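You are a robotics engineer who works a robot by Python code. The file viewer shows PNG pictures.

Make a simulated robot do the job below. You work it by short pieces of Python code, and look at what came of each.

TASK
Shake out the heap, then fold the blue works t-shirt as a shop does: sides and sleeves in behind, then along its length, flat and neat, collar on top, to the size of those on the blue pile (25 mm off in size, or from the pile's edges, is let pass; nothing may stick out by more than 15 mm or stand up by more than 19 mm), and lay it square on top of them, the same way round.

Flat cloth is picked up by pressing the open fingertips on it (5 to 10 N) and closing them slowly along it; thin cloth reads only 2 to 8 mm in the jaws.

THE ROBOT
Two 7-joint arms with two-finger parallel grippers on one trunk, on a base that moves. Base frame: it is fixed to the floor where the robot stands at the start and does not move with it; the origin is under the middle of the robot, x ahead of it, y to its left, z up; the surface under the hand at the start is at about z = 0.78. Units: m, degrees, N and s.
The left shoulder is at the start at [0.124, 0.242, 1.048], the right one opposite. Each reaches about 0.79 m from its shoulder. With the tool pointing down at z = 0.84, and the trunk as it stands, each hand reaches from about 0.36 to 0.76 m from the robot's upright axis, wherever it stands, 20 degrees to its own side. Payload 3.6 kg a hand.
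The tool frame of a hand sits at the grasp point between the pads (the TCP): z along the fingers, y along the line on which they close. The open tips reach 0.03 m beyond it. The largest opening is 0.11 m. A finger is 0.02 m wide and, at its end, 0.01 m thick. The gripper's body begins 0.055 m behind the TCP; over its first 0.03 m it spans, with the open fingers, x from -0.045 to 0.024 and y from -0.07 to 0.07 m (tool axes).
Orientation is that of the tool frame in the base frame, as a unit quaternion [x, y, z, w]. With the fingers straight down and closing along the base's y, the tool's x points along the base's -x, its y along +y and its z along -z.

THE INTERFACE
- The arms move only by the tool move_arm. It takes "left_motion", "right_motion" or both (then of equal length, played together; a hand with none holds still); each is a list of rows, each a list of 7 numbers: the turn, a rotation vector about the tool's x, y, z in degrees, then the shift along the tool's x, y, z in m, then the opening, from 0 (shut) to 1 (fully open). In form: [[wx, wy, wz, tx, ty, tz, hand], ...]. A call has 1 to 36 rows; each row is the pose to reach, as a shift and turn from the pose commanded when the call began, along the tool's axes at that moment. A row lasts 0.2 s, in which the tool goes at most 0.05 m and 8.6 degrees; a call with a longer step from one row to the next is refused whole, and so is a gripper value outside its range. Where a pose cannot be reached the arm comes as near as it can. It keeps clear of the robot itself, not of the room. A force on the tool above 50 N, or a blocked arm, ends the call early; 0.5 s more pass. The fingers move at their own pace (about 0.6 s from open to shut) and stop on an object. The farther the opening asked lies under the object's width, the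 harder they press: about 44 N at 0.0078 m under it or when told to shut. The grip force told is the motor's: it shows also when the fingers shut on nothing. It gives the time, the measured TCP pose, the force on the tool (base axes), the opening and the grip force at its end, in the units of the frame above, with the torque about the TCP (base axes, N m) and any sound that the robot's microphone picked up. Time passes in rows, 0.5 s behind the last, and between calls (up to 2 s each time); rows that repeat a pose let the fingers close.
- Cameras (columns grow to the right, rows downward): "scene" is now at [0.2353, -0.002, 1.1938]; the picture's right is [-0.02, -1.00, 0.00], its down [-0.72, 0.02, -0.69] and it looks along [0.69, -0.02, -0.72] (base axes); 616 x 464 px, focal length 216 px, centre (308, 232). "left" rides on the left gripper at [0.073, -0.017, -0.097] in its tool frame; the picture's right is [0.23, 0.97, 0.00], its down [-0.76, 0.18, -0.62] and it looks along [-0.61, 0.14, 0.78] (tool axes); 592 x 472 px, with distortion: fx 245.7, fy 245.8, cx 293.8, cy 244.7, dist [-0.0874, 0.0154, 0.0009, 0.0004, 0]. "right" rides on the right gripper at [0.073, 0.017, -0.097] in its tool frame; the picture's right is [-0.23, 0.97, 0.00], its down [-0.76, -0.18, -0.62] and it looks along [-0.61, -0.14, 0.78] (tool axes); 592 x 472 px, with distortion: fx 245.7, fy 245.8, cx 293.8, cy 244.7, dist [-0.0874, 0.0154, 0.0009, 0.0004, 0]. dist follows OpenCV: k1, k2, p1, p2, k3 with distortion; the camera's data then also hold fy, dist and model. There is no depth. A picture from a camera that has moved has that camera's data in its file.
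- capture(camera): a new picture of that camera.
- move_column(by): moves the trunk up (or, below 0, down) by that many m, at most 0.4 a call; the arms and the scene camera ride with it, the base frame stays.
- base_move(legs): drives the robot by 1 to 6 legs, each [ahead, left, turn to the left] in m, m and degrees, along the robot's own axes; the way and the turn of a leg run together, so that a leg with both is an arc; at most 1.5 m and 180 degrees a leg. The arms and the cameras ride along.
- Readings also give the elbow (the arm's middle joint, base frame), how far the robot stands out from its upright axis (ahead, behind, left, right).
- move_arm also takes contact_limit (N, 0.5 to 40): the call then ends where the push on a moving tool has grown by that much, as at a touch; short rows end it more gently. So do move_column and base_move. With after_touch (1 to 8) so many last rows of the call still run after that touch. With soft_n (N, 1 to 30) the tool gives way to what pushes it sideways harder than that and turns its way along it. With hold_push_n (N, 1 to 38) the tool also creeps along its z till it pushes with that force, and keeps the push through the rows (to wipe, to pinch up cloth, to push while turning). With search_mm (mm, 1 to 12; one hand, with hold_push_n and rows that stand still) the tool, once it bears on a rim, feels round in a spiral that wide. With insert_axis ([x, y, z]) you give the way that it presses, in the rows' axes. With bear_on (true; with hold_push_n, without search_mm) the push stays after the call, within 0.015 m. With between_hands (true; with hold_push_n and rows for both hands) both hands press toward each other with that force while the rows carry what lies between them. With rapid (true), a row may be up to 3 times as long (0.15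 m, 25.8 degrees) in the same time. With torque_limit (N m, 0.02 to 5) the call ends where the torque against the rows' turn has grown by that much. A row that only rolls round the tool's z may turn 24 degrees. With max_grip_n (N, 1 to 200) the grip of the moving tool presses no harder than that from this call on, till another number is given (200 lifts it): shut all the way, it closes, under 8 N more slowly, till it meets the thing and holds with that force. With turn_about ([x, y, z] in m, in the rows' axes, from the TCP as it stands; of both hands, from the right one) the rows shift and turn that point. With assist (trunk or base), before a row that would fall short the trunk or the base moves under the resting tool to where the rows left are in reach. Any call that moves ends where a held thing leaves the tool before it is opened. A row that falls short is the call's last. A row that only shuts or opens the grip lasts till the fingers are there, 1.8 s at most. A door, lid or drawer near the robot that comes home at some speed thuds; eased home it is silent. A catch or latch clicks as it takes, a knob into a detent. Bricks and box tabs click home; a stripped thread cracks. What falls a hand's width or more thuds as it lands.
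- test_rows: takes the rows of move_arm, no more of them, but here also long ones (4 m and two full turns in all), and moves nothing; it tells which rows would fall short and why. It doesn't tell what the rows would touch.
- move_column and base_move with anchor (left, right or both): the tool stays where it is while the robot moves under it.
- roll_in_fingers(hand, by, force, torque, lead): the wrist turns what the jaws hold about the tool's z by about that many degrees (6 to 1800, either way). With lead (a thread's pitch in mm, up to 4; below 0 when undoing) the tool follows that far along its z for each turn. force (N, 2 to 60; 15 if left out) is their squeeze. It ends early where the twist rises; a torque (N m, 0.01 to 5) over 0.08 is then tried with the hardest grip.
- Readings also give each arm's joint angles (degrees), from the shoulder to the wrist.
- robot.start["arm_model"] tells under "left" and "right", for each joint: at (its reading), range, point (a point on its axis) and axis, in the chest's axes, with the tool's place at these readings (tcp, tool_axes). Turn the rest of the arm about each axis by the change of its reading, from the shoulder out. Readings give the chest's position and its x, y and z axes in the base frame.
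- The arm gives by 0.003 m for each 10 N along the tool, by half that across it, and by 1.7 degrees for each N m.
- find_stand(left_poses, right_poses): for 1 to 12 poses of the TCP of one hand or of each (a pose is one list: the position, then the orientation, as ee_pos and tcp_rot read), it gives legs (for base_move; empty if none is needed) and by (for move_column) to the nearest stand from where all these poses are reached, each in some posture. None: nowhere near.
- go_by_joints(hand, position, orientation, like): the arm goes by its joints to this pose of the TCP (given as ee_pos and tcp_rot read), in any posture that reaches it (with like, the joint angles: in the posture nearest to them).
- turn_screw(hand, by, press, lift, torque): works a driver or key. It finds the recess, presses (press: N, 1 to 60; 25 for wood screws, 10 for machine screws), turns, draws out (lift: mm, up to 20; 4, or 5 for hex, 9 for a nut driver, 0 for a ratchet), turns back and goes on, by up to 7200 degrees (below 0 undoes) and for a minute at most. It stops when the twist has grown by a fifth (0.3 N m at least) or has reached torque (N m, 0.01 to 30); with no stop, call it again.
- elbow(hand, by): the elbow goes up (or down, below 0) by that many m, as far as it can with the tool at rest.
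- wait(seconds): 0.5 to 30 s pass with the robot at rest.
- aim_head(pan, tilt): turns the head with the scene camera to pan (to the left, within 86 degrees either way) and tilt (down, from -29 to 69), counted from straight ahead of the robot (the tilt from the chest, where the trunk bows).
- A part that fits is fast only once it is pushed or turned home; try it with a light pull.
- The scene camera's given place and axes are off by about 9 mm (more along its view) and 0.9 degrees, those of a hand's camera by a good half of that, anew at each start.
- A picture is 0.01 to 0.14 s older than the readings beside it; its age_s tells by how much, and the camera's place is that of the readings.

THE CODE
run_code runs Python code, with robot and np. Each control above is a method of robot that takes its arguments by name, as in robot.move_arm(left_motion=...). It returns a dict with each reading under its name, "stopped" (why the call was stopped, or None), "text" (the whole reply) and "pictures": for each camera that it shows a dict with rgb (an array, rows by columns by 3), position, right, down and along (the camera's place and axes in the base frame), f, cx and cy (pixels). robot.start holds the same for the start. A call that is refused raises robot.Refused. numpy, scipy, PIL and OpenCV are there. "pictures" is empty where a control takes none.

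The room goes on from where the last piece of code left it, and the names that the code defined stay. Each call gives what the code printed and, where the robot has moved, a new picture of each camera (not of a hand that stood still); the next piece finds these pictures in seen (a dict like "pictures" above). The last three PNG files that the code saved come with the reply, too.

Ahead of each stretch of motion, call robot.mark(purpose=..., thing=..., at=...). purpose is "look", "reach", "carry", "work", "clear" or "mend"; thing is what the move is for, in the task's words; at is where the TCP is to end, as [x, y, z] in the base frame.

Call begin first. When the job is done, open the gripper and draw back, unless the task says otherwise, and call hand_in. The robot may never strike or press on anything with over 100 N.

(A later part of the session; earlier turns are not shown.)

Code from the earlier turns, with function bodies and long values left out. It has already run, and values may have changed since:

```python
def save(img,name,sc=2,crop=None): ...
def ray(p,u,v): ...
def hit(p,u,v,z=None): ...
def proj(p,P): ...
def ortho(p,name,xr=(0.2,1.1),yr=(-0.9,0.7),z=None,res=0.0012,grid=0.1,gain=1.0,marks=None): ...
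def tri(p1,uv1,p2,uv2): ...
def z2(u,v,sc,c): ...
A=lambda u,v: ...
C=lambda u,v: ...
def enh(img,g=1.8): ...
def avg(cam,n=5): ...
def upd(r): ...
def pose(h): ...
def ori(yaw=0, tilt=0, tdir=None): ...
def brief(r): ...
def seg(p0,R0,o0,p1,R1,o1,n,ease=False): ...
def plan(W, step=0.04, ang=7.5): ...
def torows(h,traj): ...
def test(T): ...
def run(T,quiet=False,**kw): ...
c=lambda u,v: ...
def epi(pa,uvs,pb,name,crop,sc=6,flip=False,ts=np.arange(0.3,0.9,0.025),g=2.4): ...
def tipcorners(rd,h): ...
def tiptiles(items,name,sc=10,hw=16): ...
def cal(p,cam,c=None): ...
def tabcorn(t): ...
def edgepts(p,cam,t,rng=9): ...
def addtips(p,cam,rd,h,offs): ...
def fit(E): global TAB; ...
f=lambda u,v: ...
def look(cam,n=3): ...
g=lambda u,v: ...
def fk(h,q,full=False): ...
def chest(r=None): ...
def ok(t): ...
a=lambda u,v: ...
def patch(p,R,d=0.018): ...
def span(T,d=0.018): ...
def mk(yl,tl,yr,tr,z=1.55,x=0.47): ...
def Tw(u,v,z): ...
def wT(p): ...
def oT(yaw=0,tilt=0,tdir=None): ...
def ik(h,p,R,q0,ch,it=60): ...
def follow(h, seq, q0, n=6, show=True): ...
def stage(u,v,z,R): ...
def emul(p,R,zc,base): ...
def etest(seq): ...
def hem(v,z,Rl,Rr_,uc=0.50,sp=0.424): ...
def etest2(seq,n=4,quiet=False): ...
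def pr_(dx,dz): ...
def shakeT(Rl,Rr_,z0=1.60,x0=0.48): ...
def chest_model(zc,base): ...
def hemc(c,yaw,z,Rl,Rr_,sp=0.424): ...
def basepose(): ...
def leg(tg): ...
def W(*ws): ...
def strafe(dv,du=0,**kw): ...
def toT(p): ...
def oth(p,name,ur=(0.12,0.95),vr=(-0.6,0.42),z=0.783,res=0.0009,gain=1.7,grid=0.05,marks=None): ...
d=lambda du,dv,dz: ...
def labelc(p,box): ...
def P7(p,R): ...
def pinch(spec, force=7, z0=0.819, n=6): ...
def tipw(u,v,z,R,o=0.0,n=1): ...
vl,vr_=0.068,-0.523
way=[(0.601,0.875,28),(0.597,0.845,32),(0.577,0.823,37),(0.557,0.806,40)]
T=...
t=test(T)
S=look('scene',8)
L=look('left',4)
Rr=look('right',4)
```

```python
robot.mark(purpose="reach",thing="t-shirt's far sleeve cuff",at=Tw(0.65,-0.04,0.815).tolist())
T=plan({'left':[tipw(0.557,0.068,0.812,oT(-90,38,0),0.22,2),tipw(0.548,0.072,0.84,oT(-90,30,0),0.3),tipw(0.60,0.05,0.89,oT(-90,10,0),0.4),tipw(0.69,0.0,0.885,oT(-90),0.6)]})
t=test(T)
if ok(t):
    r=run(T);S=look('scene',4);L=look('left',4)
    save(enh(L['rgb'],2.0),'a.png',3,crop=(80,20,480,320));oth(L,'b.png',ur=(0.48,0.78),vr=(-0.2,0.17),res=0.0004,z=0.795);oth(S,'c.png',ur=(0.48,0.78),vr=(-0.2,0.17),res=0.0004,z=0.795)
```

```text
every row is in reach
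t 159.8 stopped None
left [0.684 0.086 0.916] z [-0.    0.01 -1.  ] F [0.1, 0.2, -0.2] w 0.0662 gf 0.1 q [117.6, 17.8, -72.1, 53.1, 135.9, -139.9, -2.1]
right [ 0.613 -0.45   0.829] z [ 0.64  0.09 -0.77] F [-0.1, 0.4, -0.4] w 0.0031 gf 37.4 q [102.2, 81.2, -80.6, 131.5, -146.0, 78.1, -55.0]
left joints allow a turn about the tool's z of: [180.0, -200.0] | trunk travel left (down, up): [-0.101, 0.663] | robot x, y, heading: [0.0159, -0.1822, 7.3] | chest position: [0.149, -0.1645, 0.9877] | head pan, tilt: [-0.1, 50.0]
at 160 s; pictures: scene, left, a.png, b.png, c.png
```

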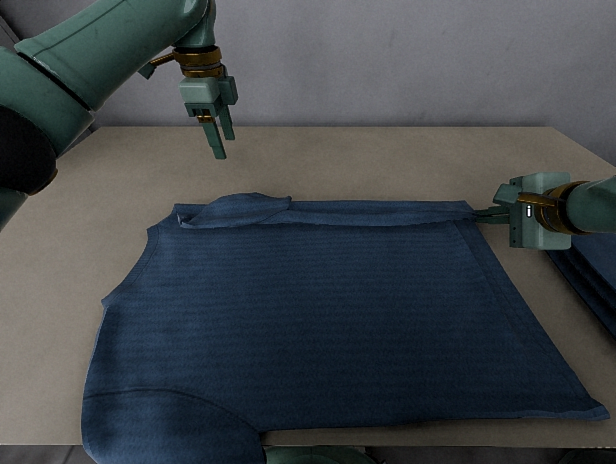

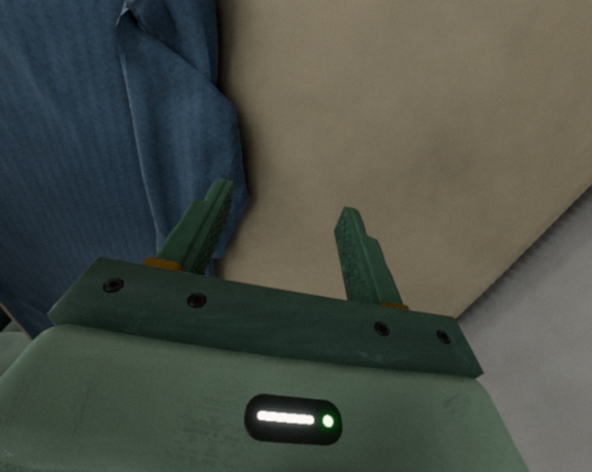

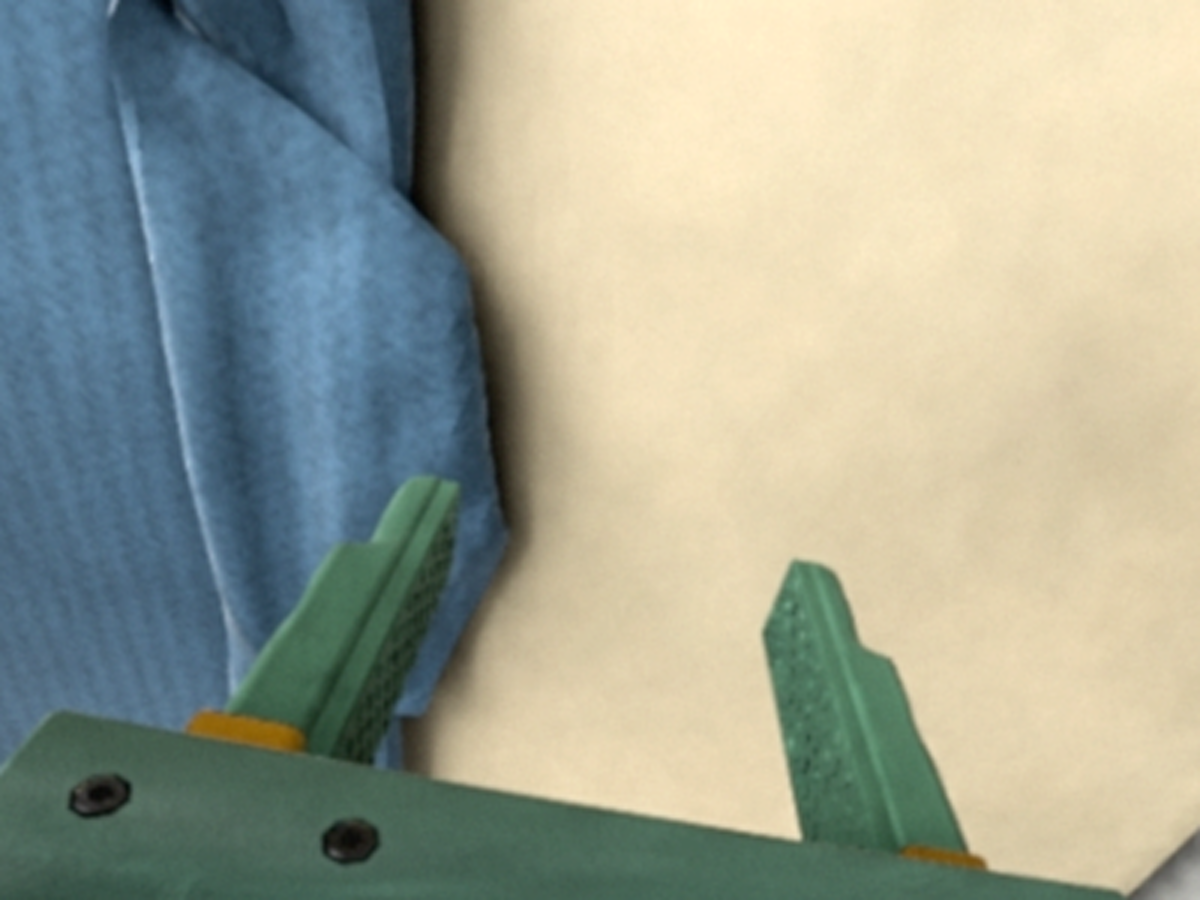

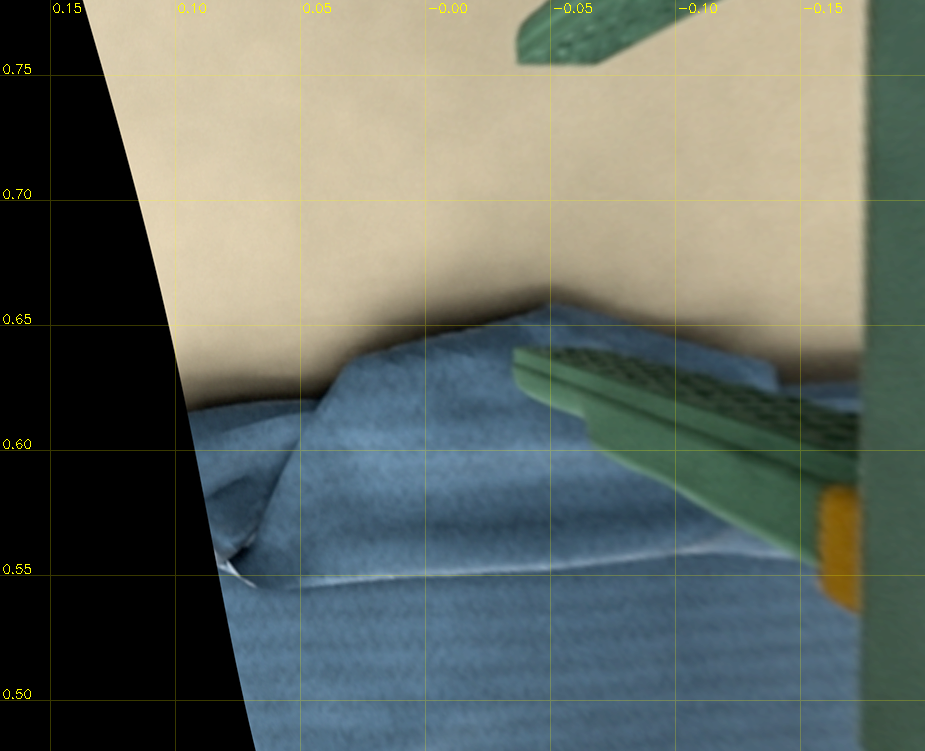

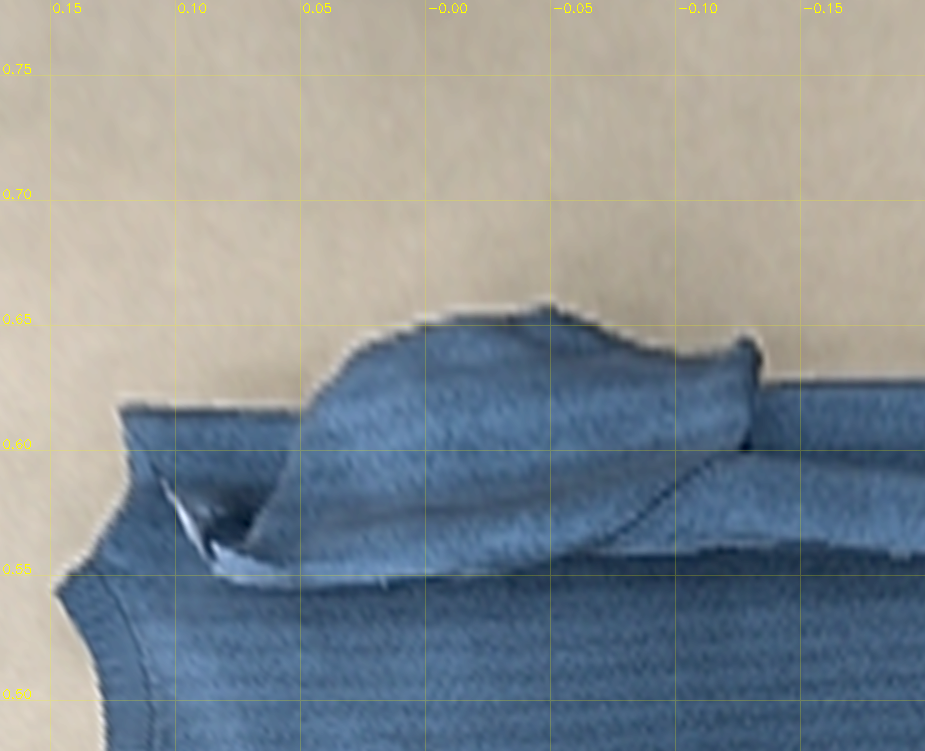

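```python
robot.mark(purpose="reach",thing="t-shirt's far sleeve",at=Tw(0.652,-0.025,0.815).tolist())
r=pinch({'left':(0.655,-0.028,-90,0.034,(-0.013,0),0.822)},force=6)
print(wT(pose('left')[0]))
if r and not r['stopped'] and r['left_width']>0.002:
    robot.mark(purpose="work",thing="t-shirt: fold the far sleeve in",at=Tw(0.46,-0.028,0.84).tolist())
    T=plan({'left':[tipw(0.645,-0.028,0.815,oT(-90,3,0)),tipw(0.615,-0.028,0.86,oT(-90,10,0)),tipw(0.565,-0.028,0.885,oT(-90,20,0))]},step=0.02)
    r=run(T);S=look('scene',3);L=look('left',3)
    save(enh(S['rgb'],2.4),'a.png',5,crop=(110,110,360,290));save(enh(L['rgb'],2.0),'b.png',3,crop=(80,20,480,320))
```

```text
every row is in reach
t 161.3 stopped None
left [0.654 0.053 0.821] z [ 0. -0. -1.] F [0.0, 0.0, 0.3] w 0.0342 gf 0.0 q [104.9, 22.9, -70.7, 72.5, 125.2, -129.6, 3.7]
right [ 0.613 -0.45   0.829] z [ 0.64  0.09 -0.77] F [0.1, 0.2, -0.6] w 0.0031 gf 37.5 q [102.4, 81.3, -80.5, 131.6, -145.9, 78.3, -55.1]
left joints allow a turn about the tool's z of: [190.0, -210.0] | trunk travel left (down, up): [-0.101, 0.663] | robot x, y, heading: [0.016, -0.1822, 7.3] | chest position: [0.1496, -0.1646, 0.987] | head pan, tilt: [-0.1, 50.0]
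t 164.0 stopped None
left [0.641 0.052 0.816] z [ 0. -0. -1.] F [1.6, 0.3, 5.9] w 0.0015 gf 43.8 q [104.1, 25.1, -71.5, 77.2, 125.7, -128.8, 5.8]
right [ 0.613 -0.45   0.829] z [ 0.64  0.09 -0.77] F [0.3, 0.3, -0.5] w 0.0031 gf 36.9 q [102.4, 81.3, -80.5, 131.6, -145.9, 78.3, -55.1]
left joints allow a turn about the tool's z of: [200.0, -200.0] | trunk travel left (down, up): [-0.101, 0.663] | robot x, y, heading: [0.016, -0.1822, 7.3] | chest position: [0.1494, -0.1648, 0.987] | head pan, tilt: [-0.1, 50.0]
[ 0.64236979 -0.02841617  0.8157    ]
at 164 s; pictures: scene, left
```

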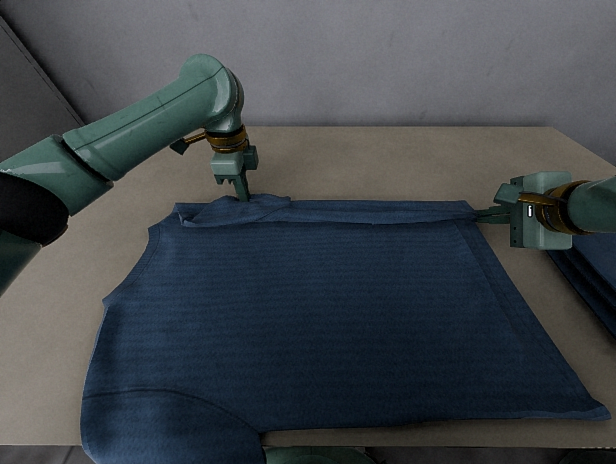

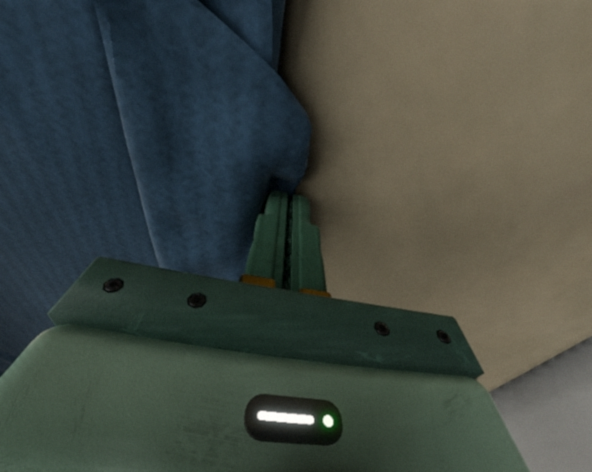

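```python
robot.mark(purpose="work",thing="t-shirt: fold the far sleeve in",at=Tw(0.46,-0.028,0.84).tolist())
T=plan({'left':[tipw(0.645,-0.028,0.812,oT(-90,2,0)),tipw(0.632,-0.028,0.835,oT(-90,5,0))]},step=0.015)
r=run(T);S=look('scene',3);L=look('left',3)
save(enh(S['rgb'],2.4),'a.png',6,crop=(140,130,340,260));save(enh(L['rgb'],2.0),'b.png',3,crop=(80,20,480,320))
```

```text
t 165.3 stopped None
left [0.628 0.05  0.862] z [ 0.08  0.02 -1.  ] F [0.3, 0.1, -0.4] w 0.0015 gf 43.6 q [109.7, 28.3, -72.7, 85.2, 128.9, -129.8, 11.7]
right [ 0.613 -0.45   0.829] z [ 0.64  0.08 -0.77] F [0.0, 0.5, -0.4] w 0.0031 gf 37.8 q [102.4, 81.3, -80.5, 131.6, -145.9, 78.3, -55.1]
left joints allow a turn about the tool's z of: [200.0, -200.0] | trunk travel left (down, up): [-0.101, 0.663] | robot x, y, heading: [0.016, -0.1822, 7.3] | chest position: [0.1499, -0.1646, 0.9869] | head pan, tilt: [-0.1, 50.0]
at 165 s; pictures: scene, left, a.png, b.png
```

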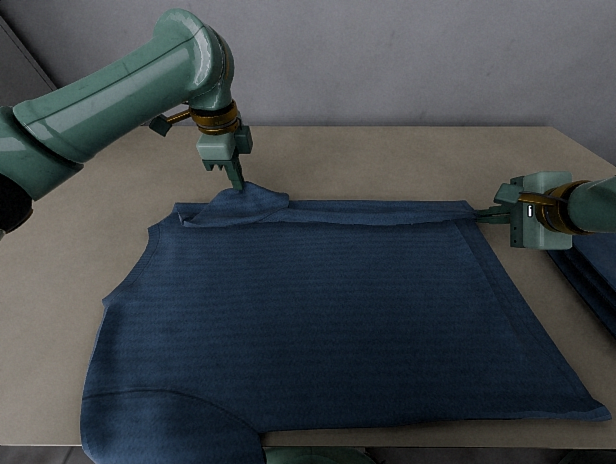

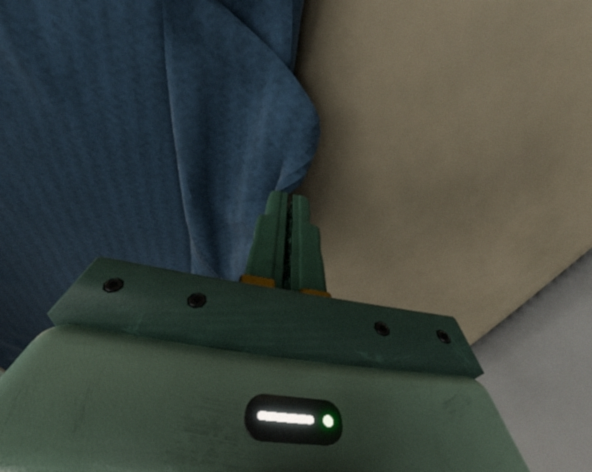

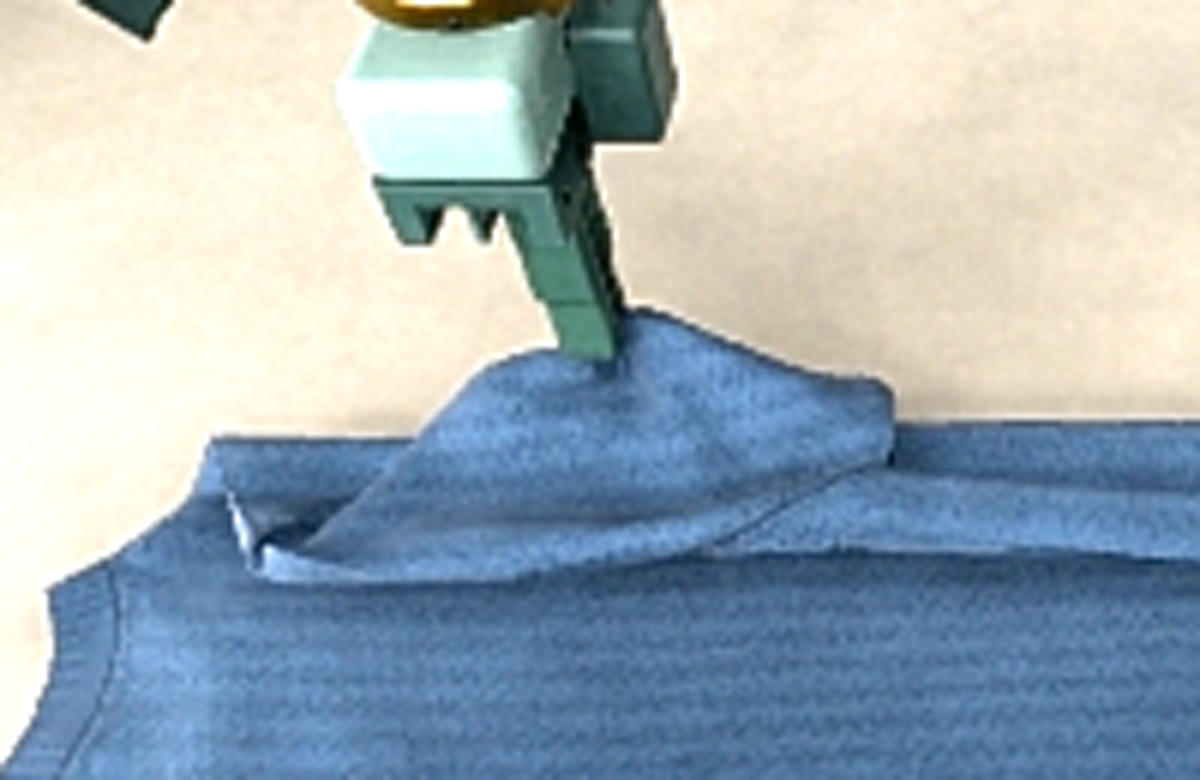

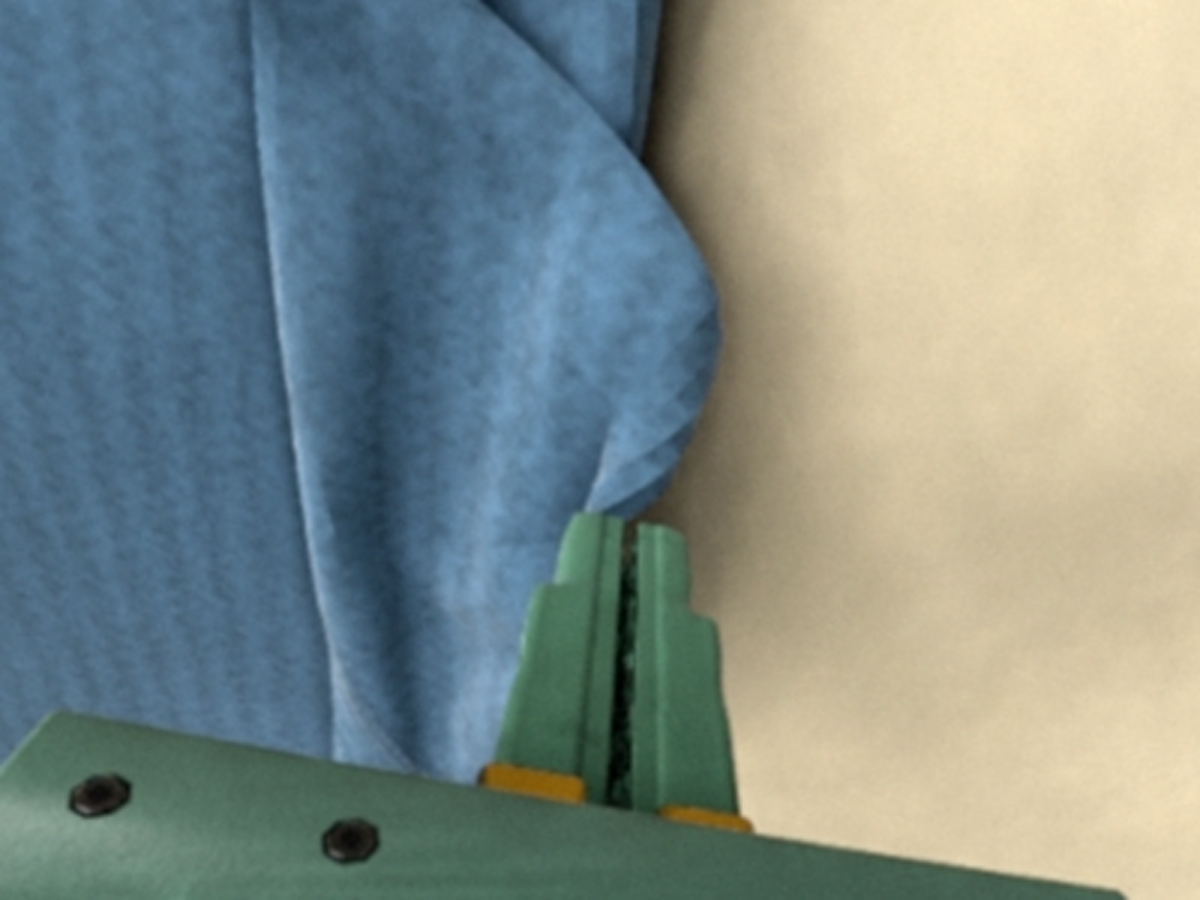

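```python
T=plan({'left':[tipw(0.605,-0.028,0.868,oT(-90,10,0)),tipw(0.555,-0.028,0.888,oT(-90,18,0)),tipw(0.515,-0.028,0.872,oT(-90,25,0))]},step=0.02)
r=run(T);S=look('scene',3);L=look('left',3)
save(enh(S['rgb'],2.4),'a.png',6,crop=(140,130,340,260));save(enh(L['rgb'],2.0),'b.png',3,crop=(80,20,480,320))
```

```text
t 167.5 stopped None
left [0.501 0.035 0.899] z [ 0.42  0.05 -0.91] F [0.2, 0.1, -0.2] w 0.0015 gf 44.2 q [116.2, 42.9, -74.3, 130.9, 122.8, -125.1, 38.7]
right [ 0.613 -0.45   0.829] z [ 0.64  0.08 -0.77] F [0.2, 0.1, -0.6] w 0.0031 gf 37.5 q [102.3, 81.3, -80.5, 131.5, -145.9, 78.2, -55.0]
left joints allow a turn about the tool's z of: [230.0, -160.0] | trunk travel left (down, up): [-0.101, 0.663] | robot x, y, heading: [0.016, -0.1822, 7.3] | chest position: [0.1495, -0.1647, 0.9875] | head pan, tilt: [-0.1, 50.0]
at 168 s; pictures: scene, left, a.png, b.png
```

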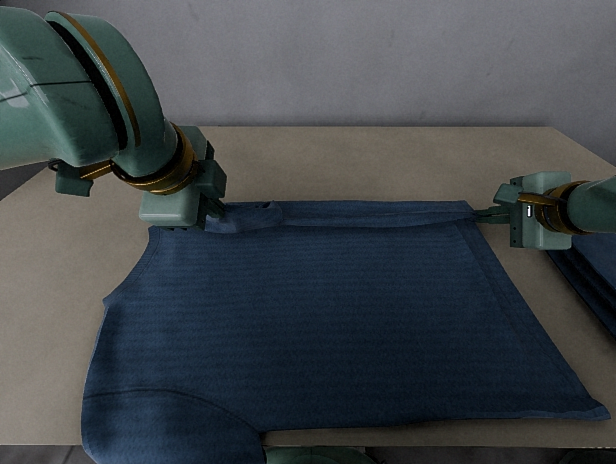

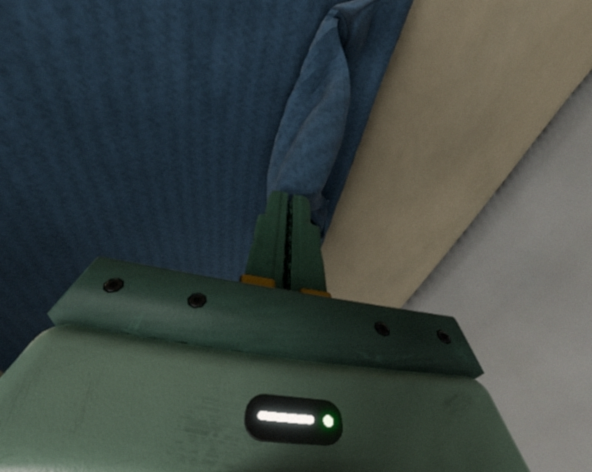

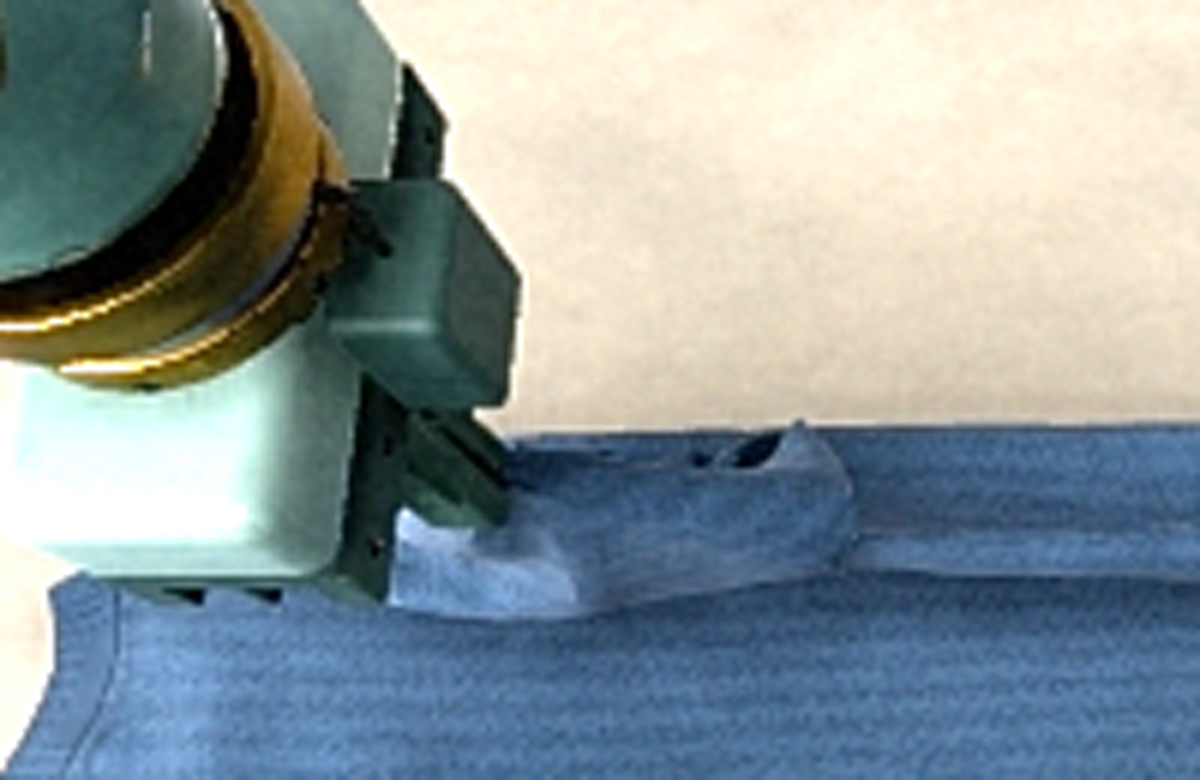

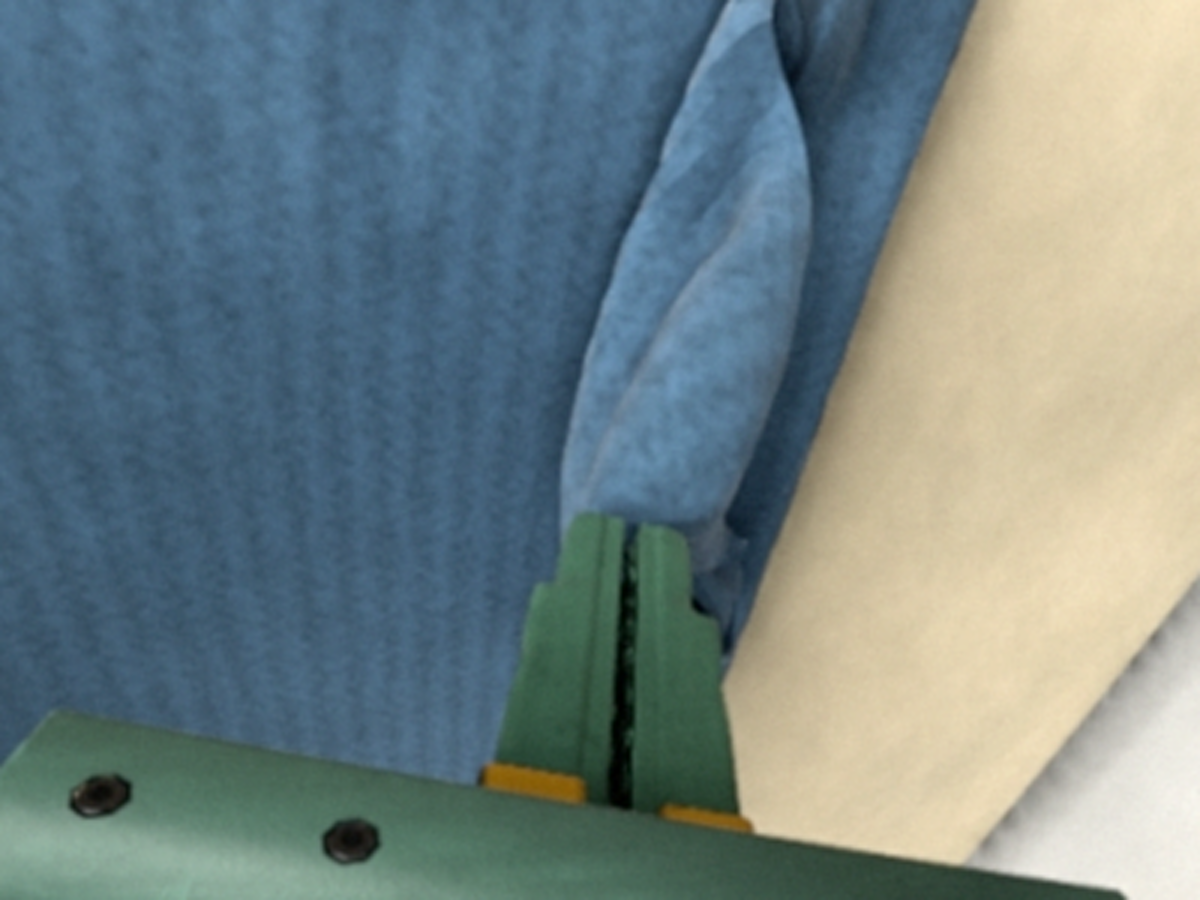

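```python
T=plan({'left':[tipw(0.485,-0.03,0.845,oT(-90,25,0)),tipw(0.462,-0.032,0.815,oT(-90,25,0))]},step=0.016)
t=test(T)
if ok(t):
    r=run(T);S=look('scene',3);L=look('left',3)
    oth(S,'a.png',ur=(0.35,0.72),vr=(-0.58,0.2),res=0.0006,z=0.795);save(enh(L['rgb'],2.0),'b.png',3,crop=(80,0,480,320))
```

```text
every row is in reach
t 169.4 stopped None
left [0.45  0.024 0.842] z [ 0.42  0.05 -0.91] F [0.2, 0.2, -0.4] w 0.0015 gf 44.6 q [111.7, 43.6, -80.7, 143.4, 114.7, -123.2, 49.5]
right [ 0.613 -0.45   0.829] z [ 0.64  0.08 -0.77] F [-0.1, 0.0, -0.5] w 0.0031 gf 37.6 q [102.3, 81.3, -80.5, 131.5, -145.9, 78.2, -55.1]
left joints allow a turn about the tool's z of: [240.0, -130.0] | trunk travel left (down, up): [-0.101, 0.663] | robot x, y, heading: [0.016, -0.1822, 7.3] | chest position: [0.1493, -0.1646, 0.9875] | head pan, tilt: [-0.1, 50.0]
at 170 s; pictures: scene, left, a.png, b.png
```

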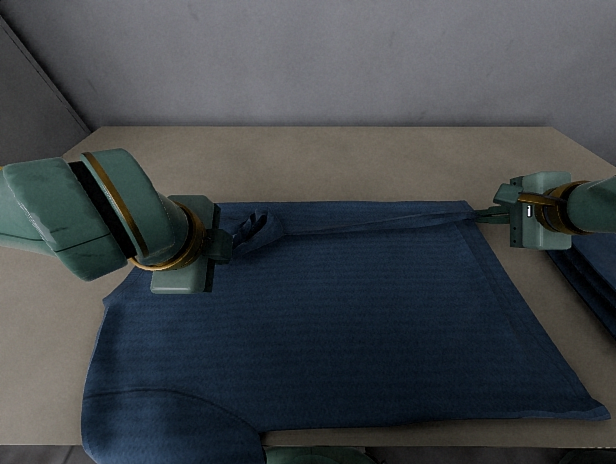

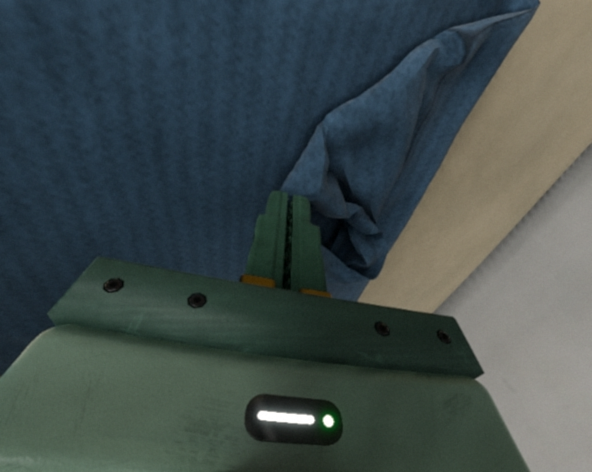

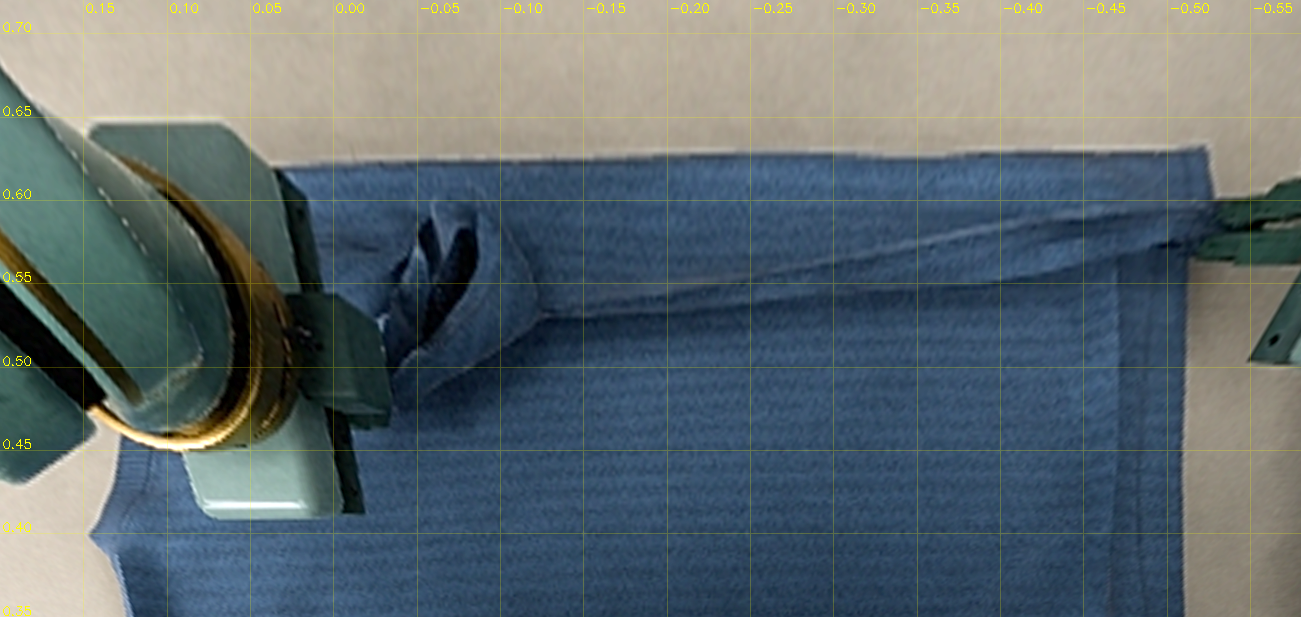

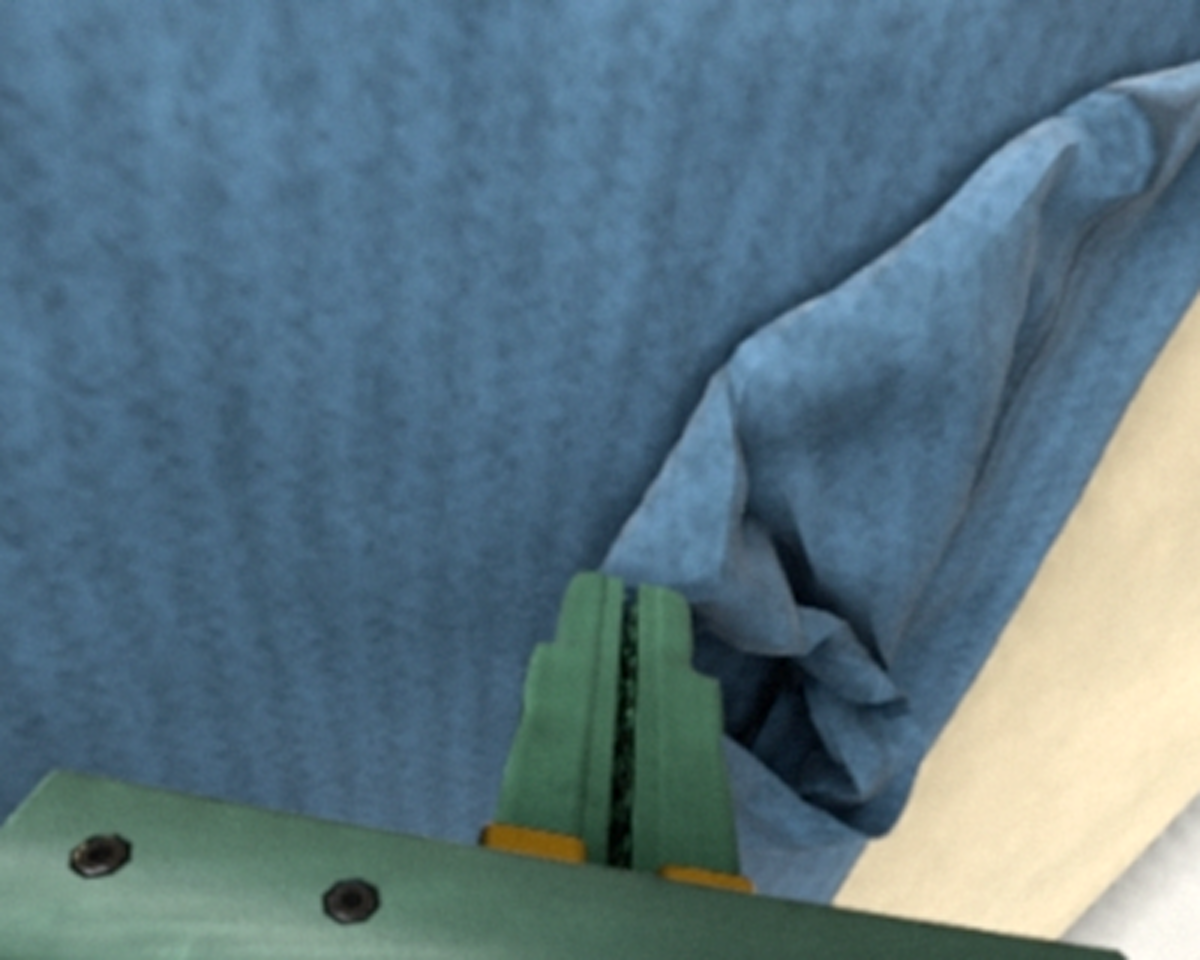

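```python
robot.mark(purpose="clear",thing="t-shirt's far sleeve and hem corner",at=Tw(0.50,-0.02,0.92).tolist())
T=plan({'left':[tipw(0.46,-0.032,0.82,oT(-90,25,0),0.2,2),tipw(0.452,-0.032,0.835,oT(-90,22,0),0.25,2),tipw(0.47,-0.03,0.875,oT(-90,12,0),0.35),tipw(0.52,-0.03,0.89,oT(-90,0,0),0.5)],
        'right':[tipw(0.563,-0.519,0.808,oT(-90,35,0),0.2,2),tipw(0.525,-0.517,0.806,oT(-90,28,0),0.22,3),tipw(0.50,-0.517,0.86,oT(-90,15,0),0.35),tipw(0.42,-0.49,0.90,oT(-90,0,0),0.4)]},step=0.03)
t=test(T)
if ok(t):
    r=run(T);S=look('scene',5);L=look('left',4)
    oth(S,'a.png',ur=(0.35,0.72),vr=(-0.58,0.2),res=0.0006,z=0.795);save(enh(L['rgb'],2.0),'b.png',3,crop=(80,0,480,320));save(enh(S['rgb'],2.6),'c.png',8,crop=(165,185,315,285))
```

```text
every row is in reach
t 172.2 stopped None
left [0.52  0.035 0.92 ] z [ 0.  0. -1.] F [0.0, 0.4, -0.1] w 0.0546 gf 0.0 q [123.2, 36.7, -79.4, 106.4, 150.8, -130.6, 28.7]
right [ 0.478 -0.434  0.931] z [ 0.  0. -1.] F [0.1, 0.3, -0.1] w 0.0451 gf 0.0 q [126.0, 72.2, -74.5, 128.4, -122.4, 140.6, -83.8]
left joints allow a turn about the tool's z of: [220.0, -190.0] | right joints allow a turn about the tool's z of: [270.0, -90.0] | trunk travel left (down, up): [-0.101, 0.663] | robot x, y, heading: [0.016, -0.1822, 7.3] | chest position: [0.1498, -0.1645, 0.9869] | head pan, tilt: [-0.1, 50.0]
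at 172 s; pictures: scene, right, left, a.png, b.png, c.png
```

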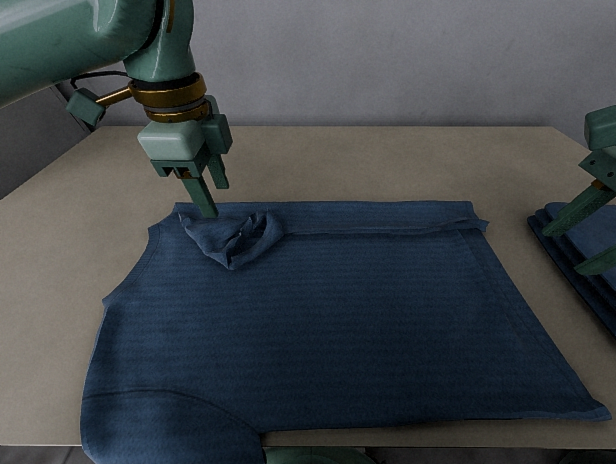

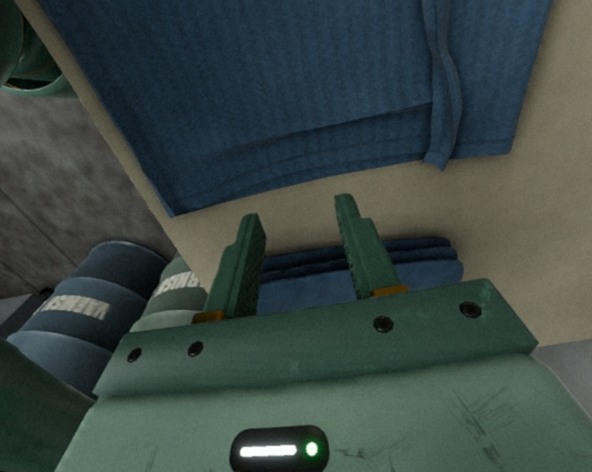

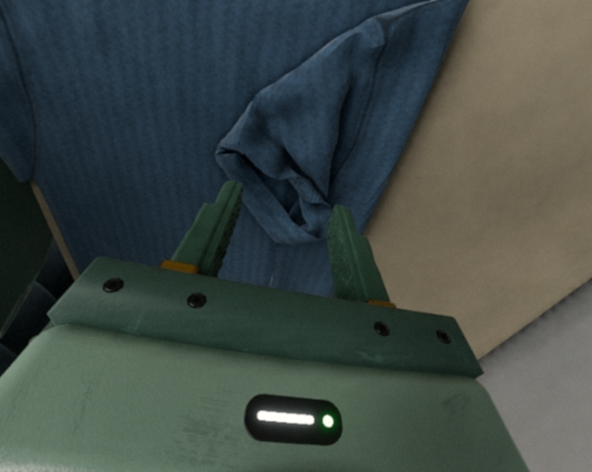

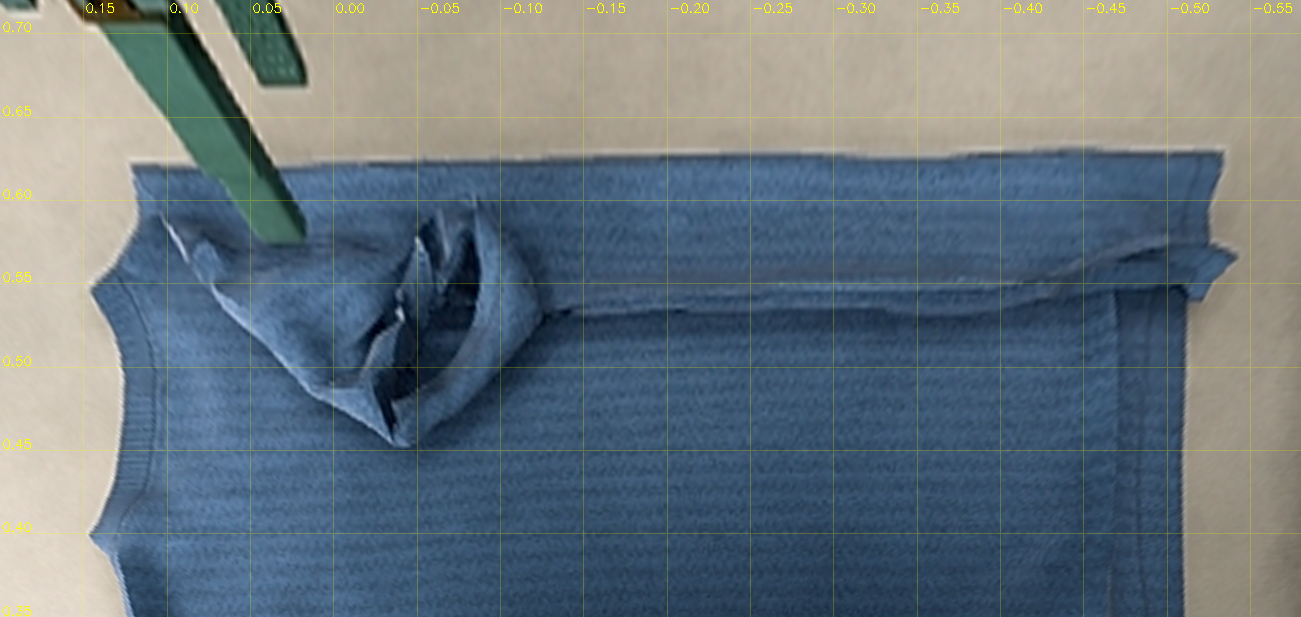

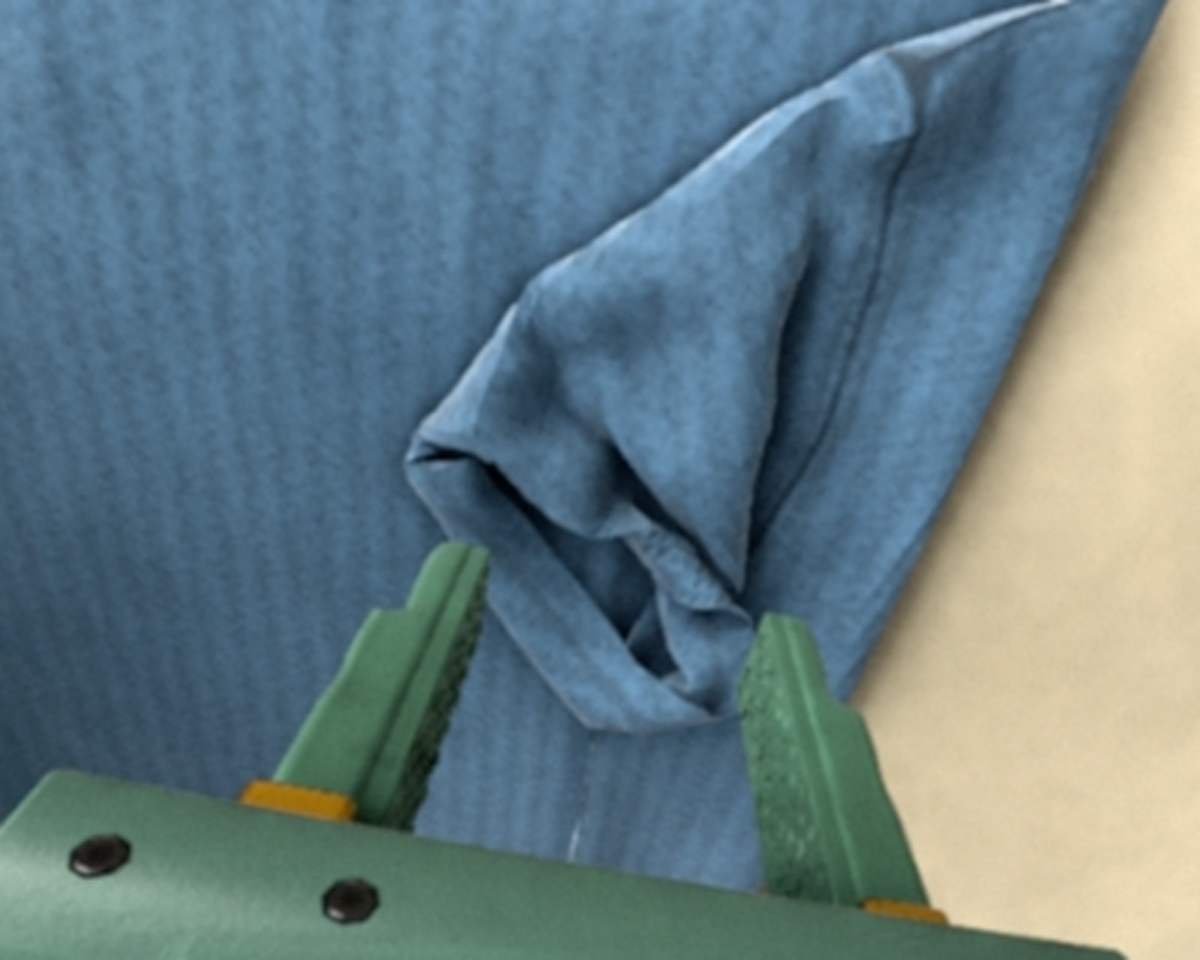

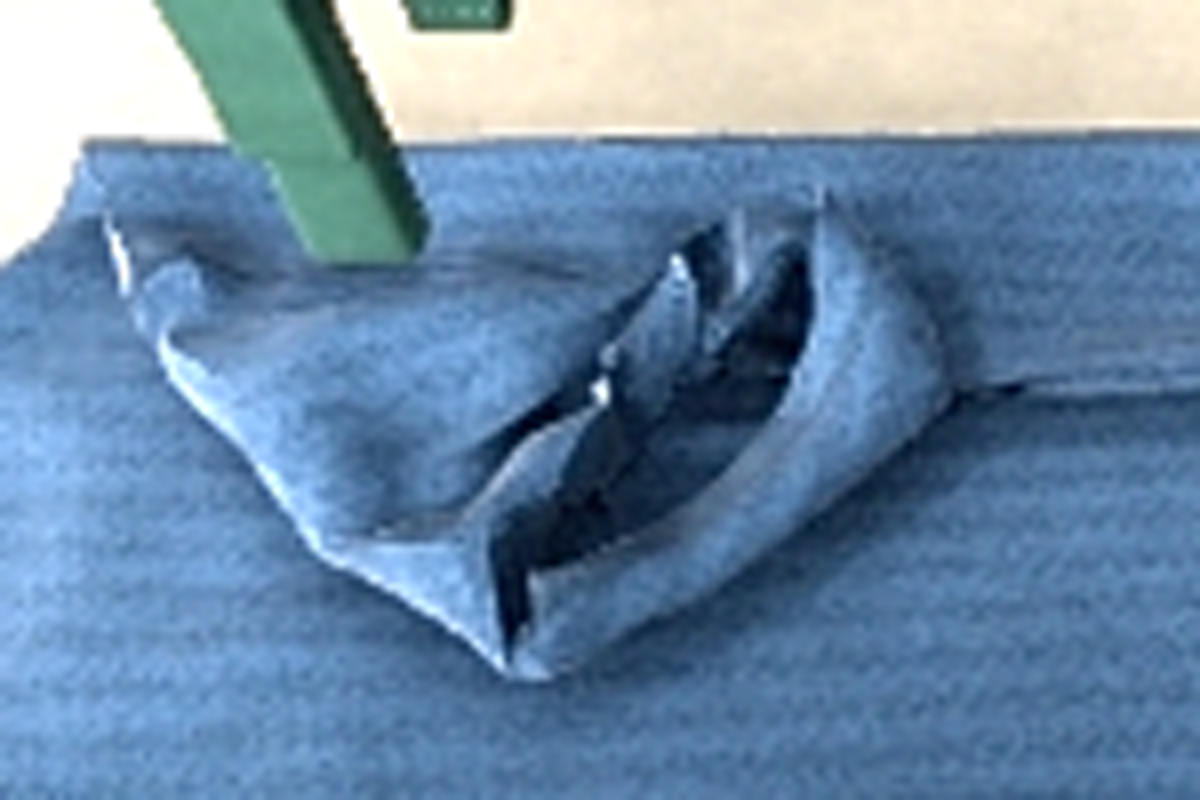

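```python
a=lambda u,v:z2(u,v,8,(165,185));b=lambda u,v:z2(u,v,3,(80,0))
for nm,sa,lb in[('top corner',(520,680),(408,462)),('peak1',(600,385),(625,520)),('peak1b',(610,355),(625,505)),('peak2',(678,260),(740,608)),('peak2b',(678,260),(700,610)),('p3',(738,215),(752,622)),('low corner',(820,190),(740,715)),('armpit',(955,400),(590,728)),('shoulder',(165,345),(840,85)),('kink',(325,550),(535,285)),('rim',(530,575),(495,462))]:
    P,e=tri(S,a(*sa),L,b(*lb));print(nm,wT(P).round(3),round(e,4))
Rr=look('right',4);save(enh(Rr['rgb'],2.2),'a.png',6,crop=(370,0,540,190))
oth(L,'b.png',ur=(0.42,0.66),vr=(-0.17,0.12),res=0.0003,z=0.81)
```

```text
top corner [ 0.452 -0.042  0.798] 0.0043
peak1 [ 0.522 -0.044  0.807] 0.0027
peak1b [ 0.525 -0.042  0.81 ] 0.013
peak2 [ 0.561 -0.059  0.813] 0.0044
peak2b [ 0.549 -0.06   0.822] 0.0018
p3 [ 0.571 -0.068  0.812] 0.0073
low corner [ 0.572 -0.093  0.825] 0.0007
armpit [ 0.526 -0.127  0.801] 0.0022
shoulder [0.548 0.073 0.792] 0.0002
kink [0.484 0.012 0.796] 0.0006
rim [ 0.479 -0.037  0.797] 0.0028
at 172 s; pictures: a.png, b.png
```

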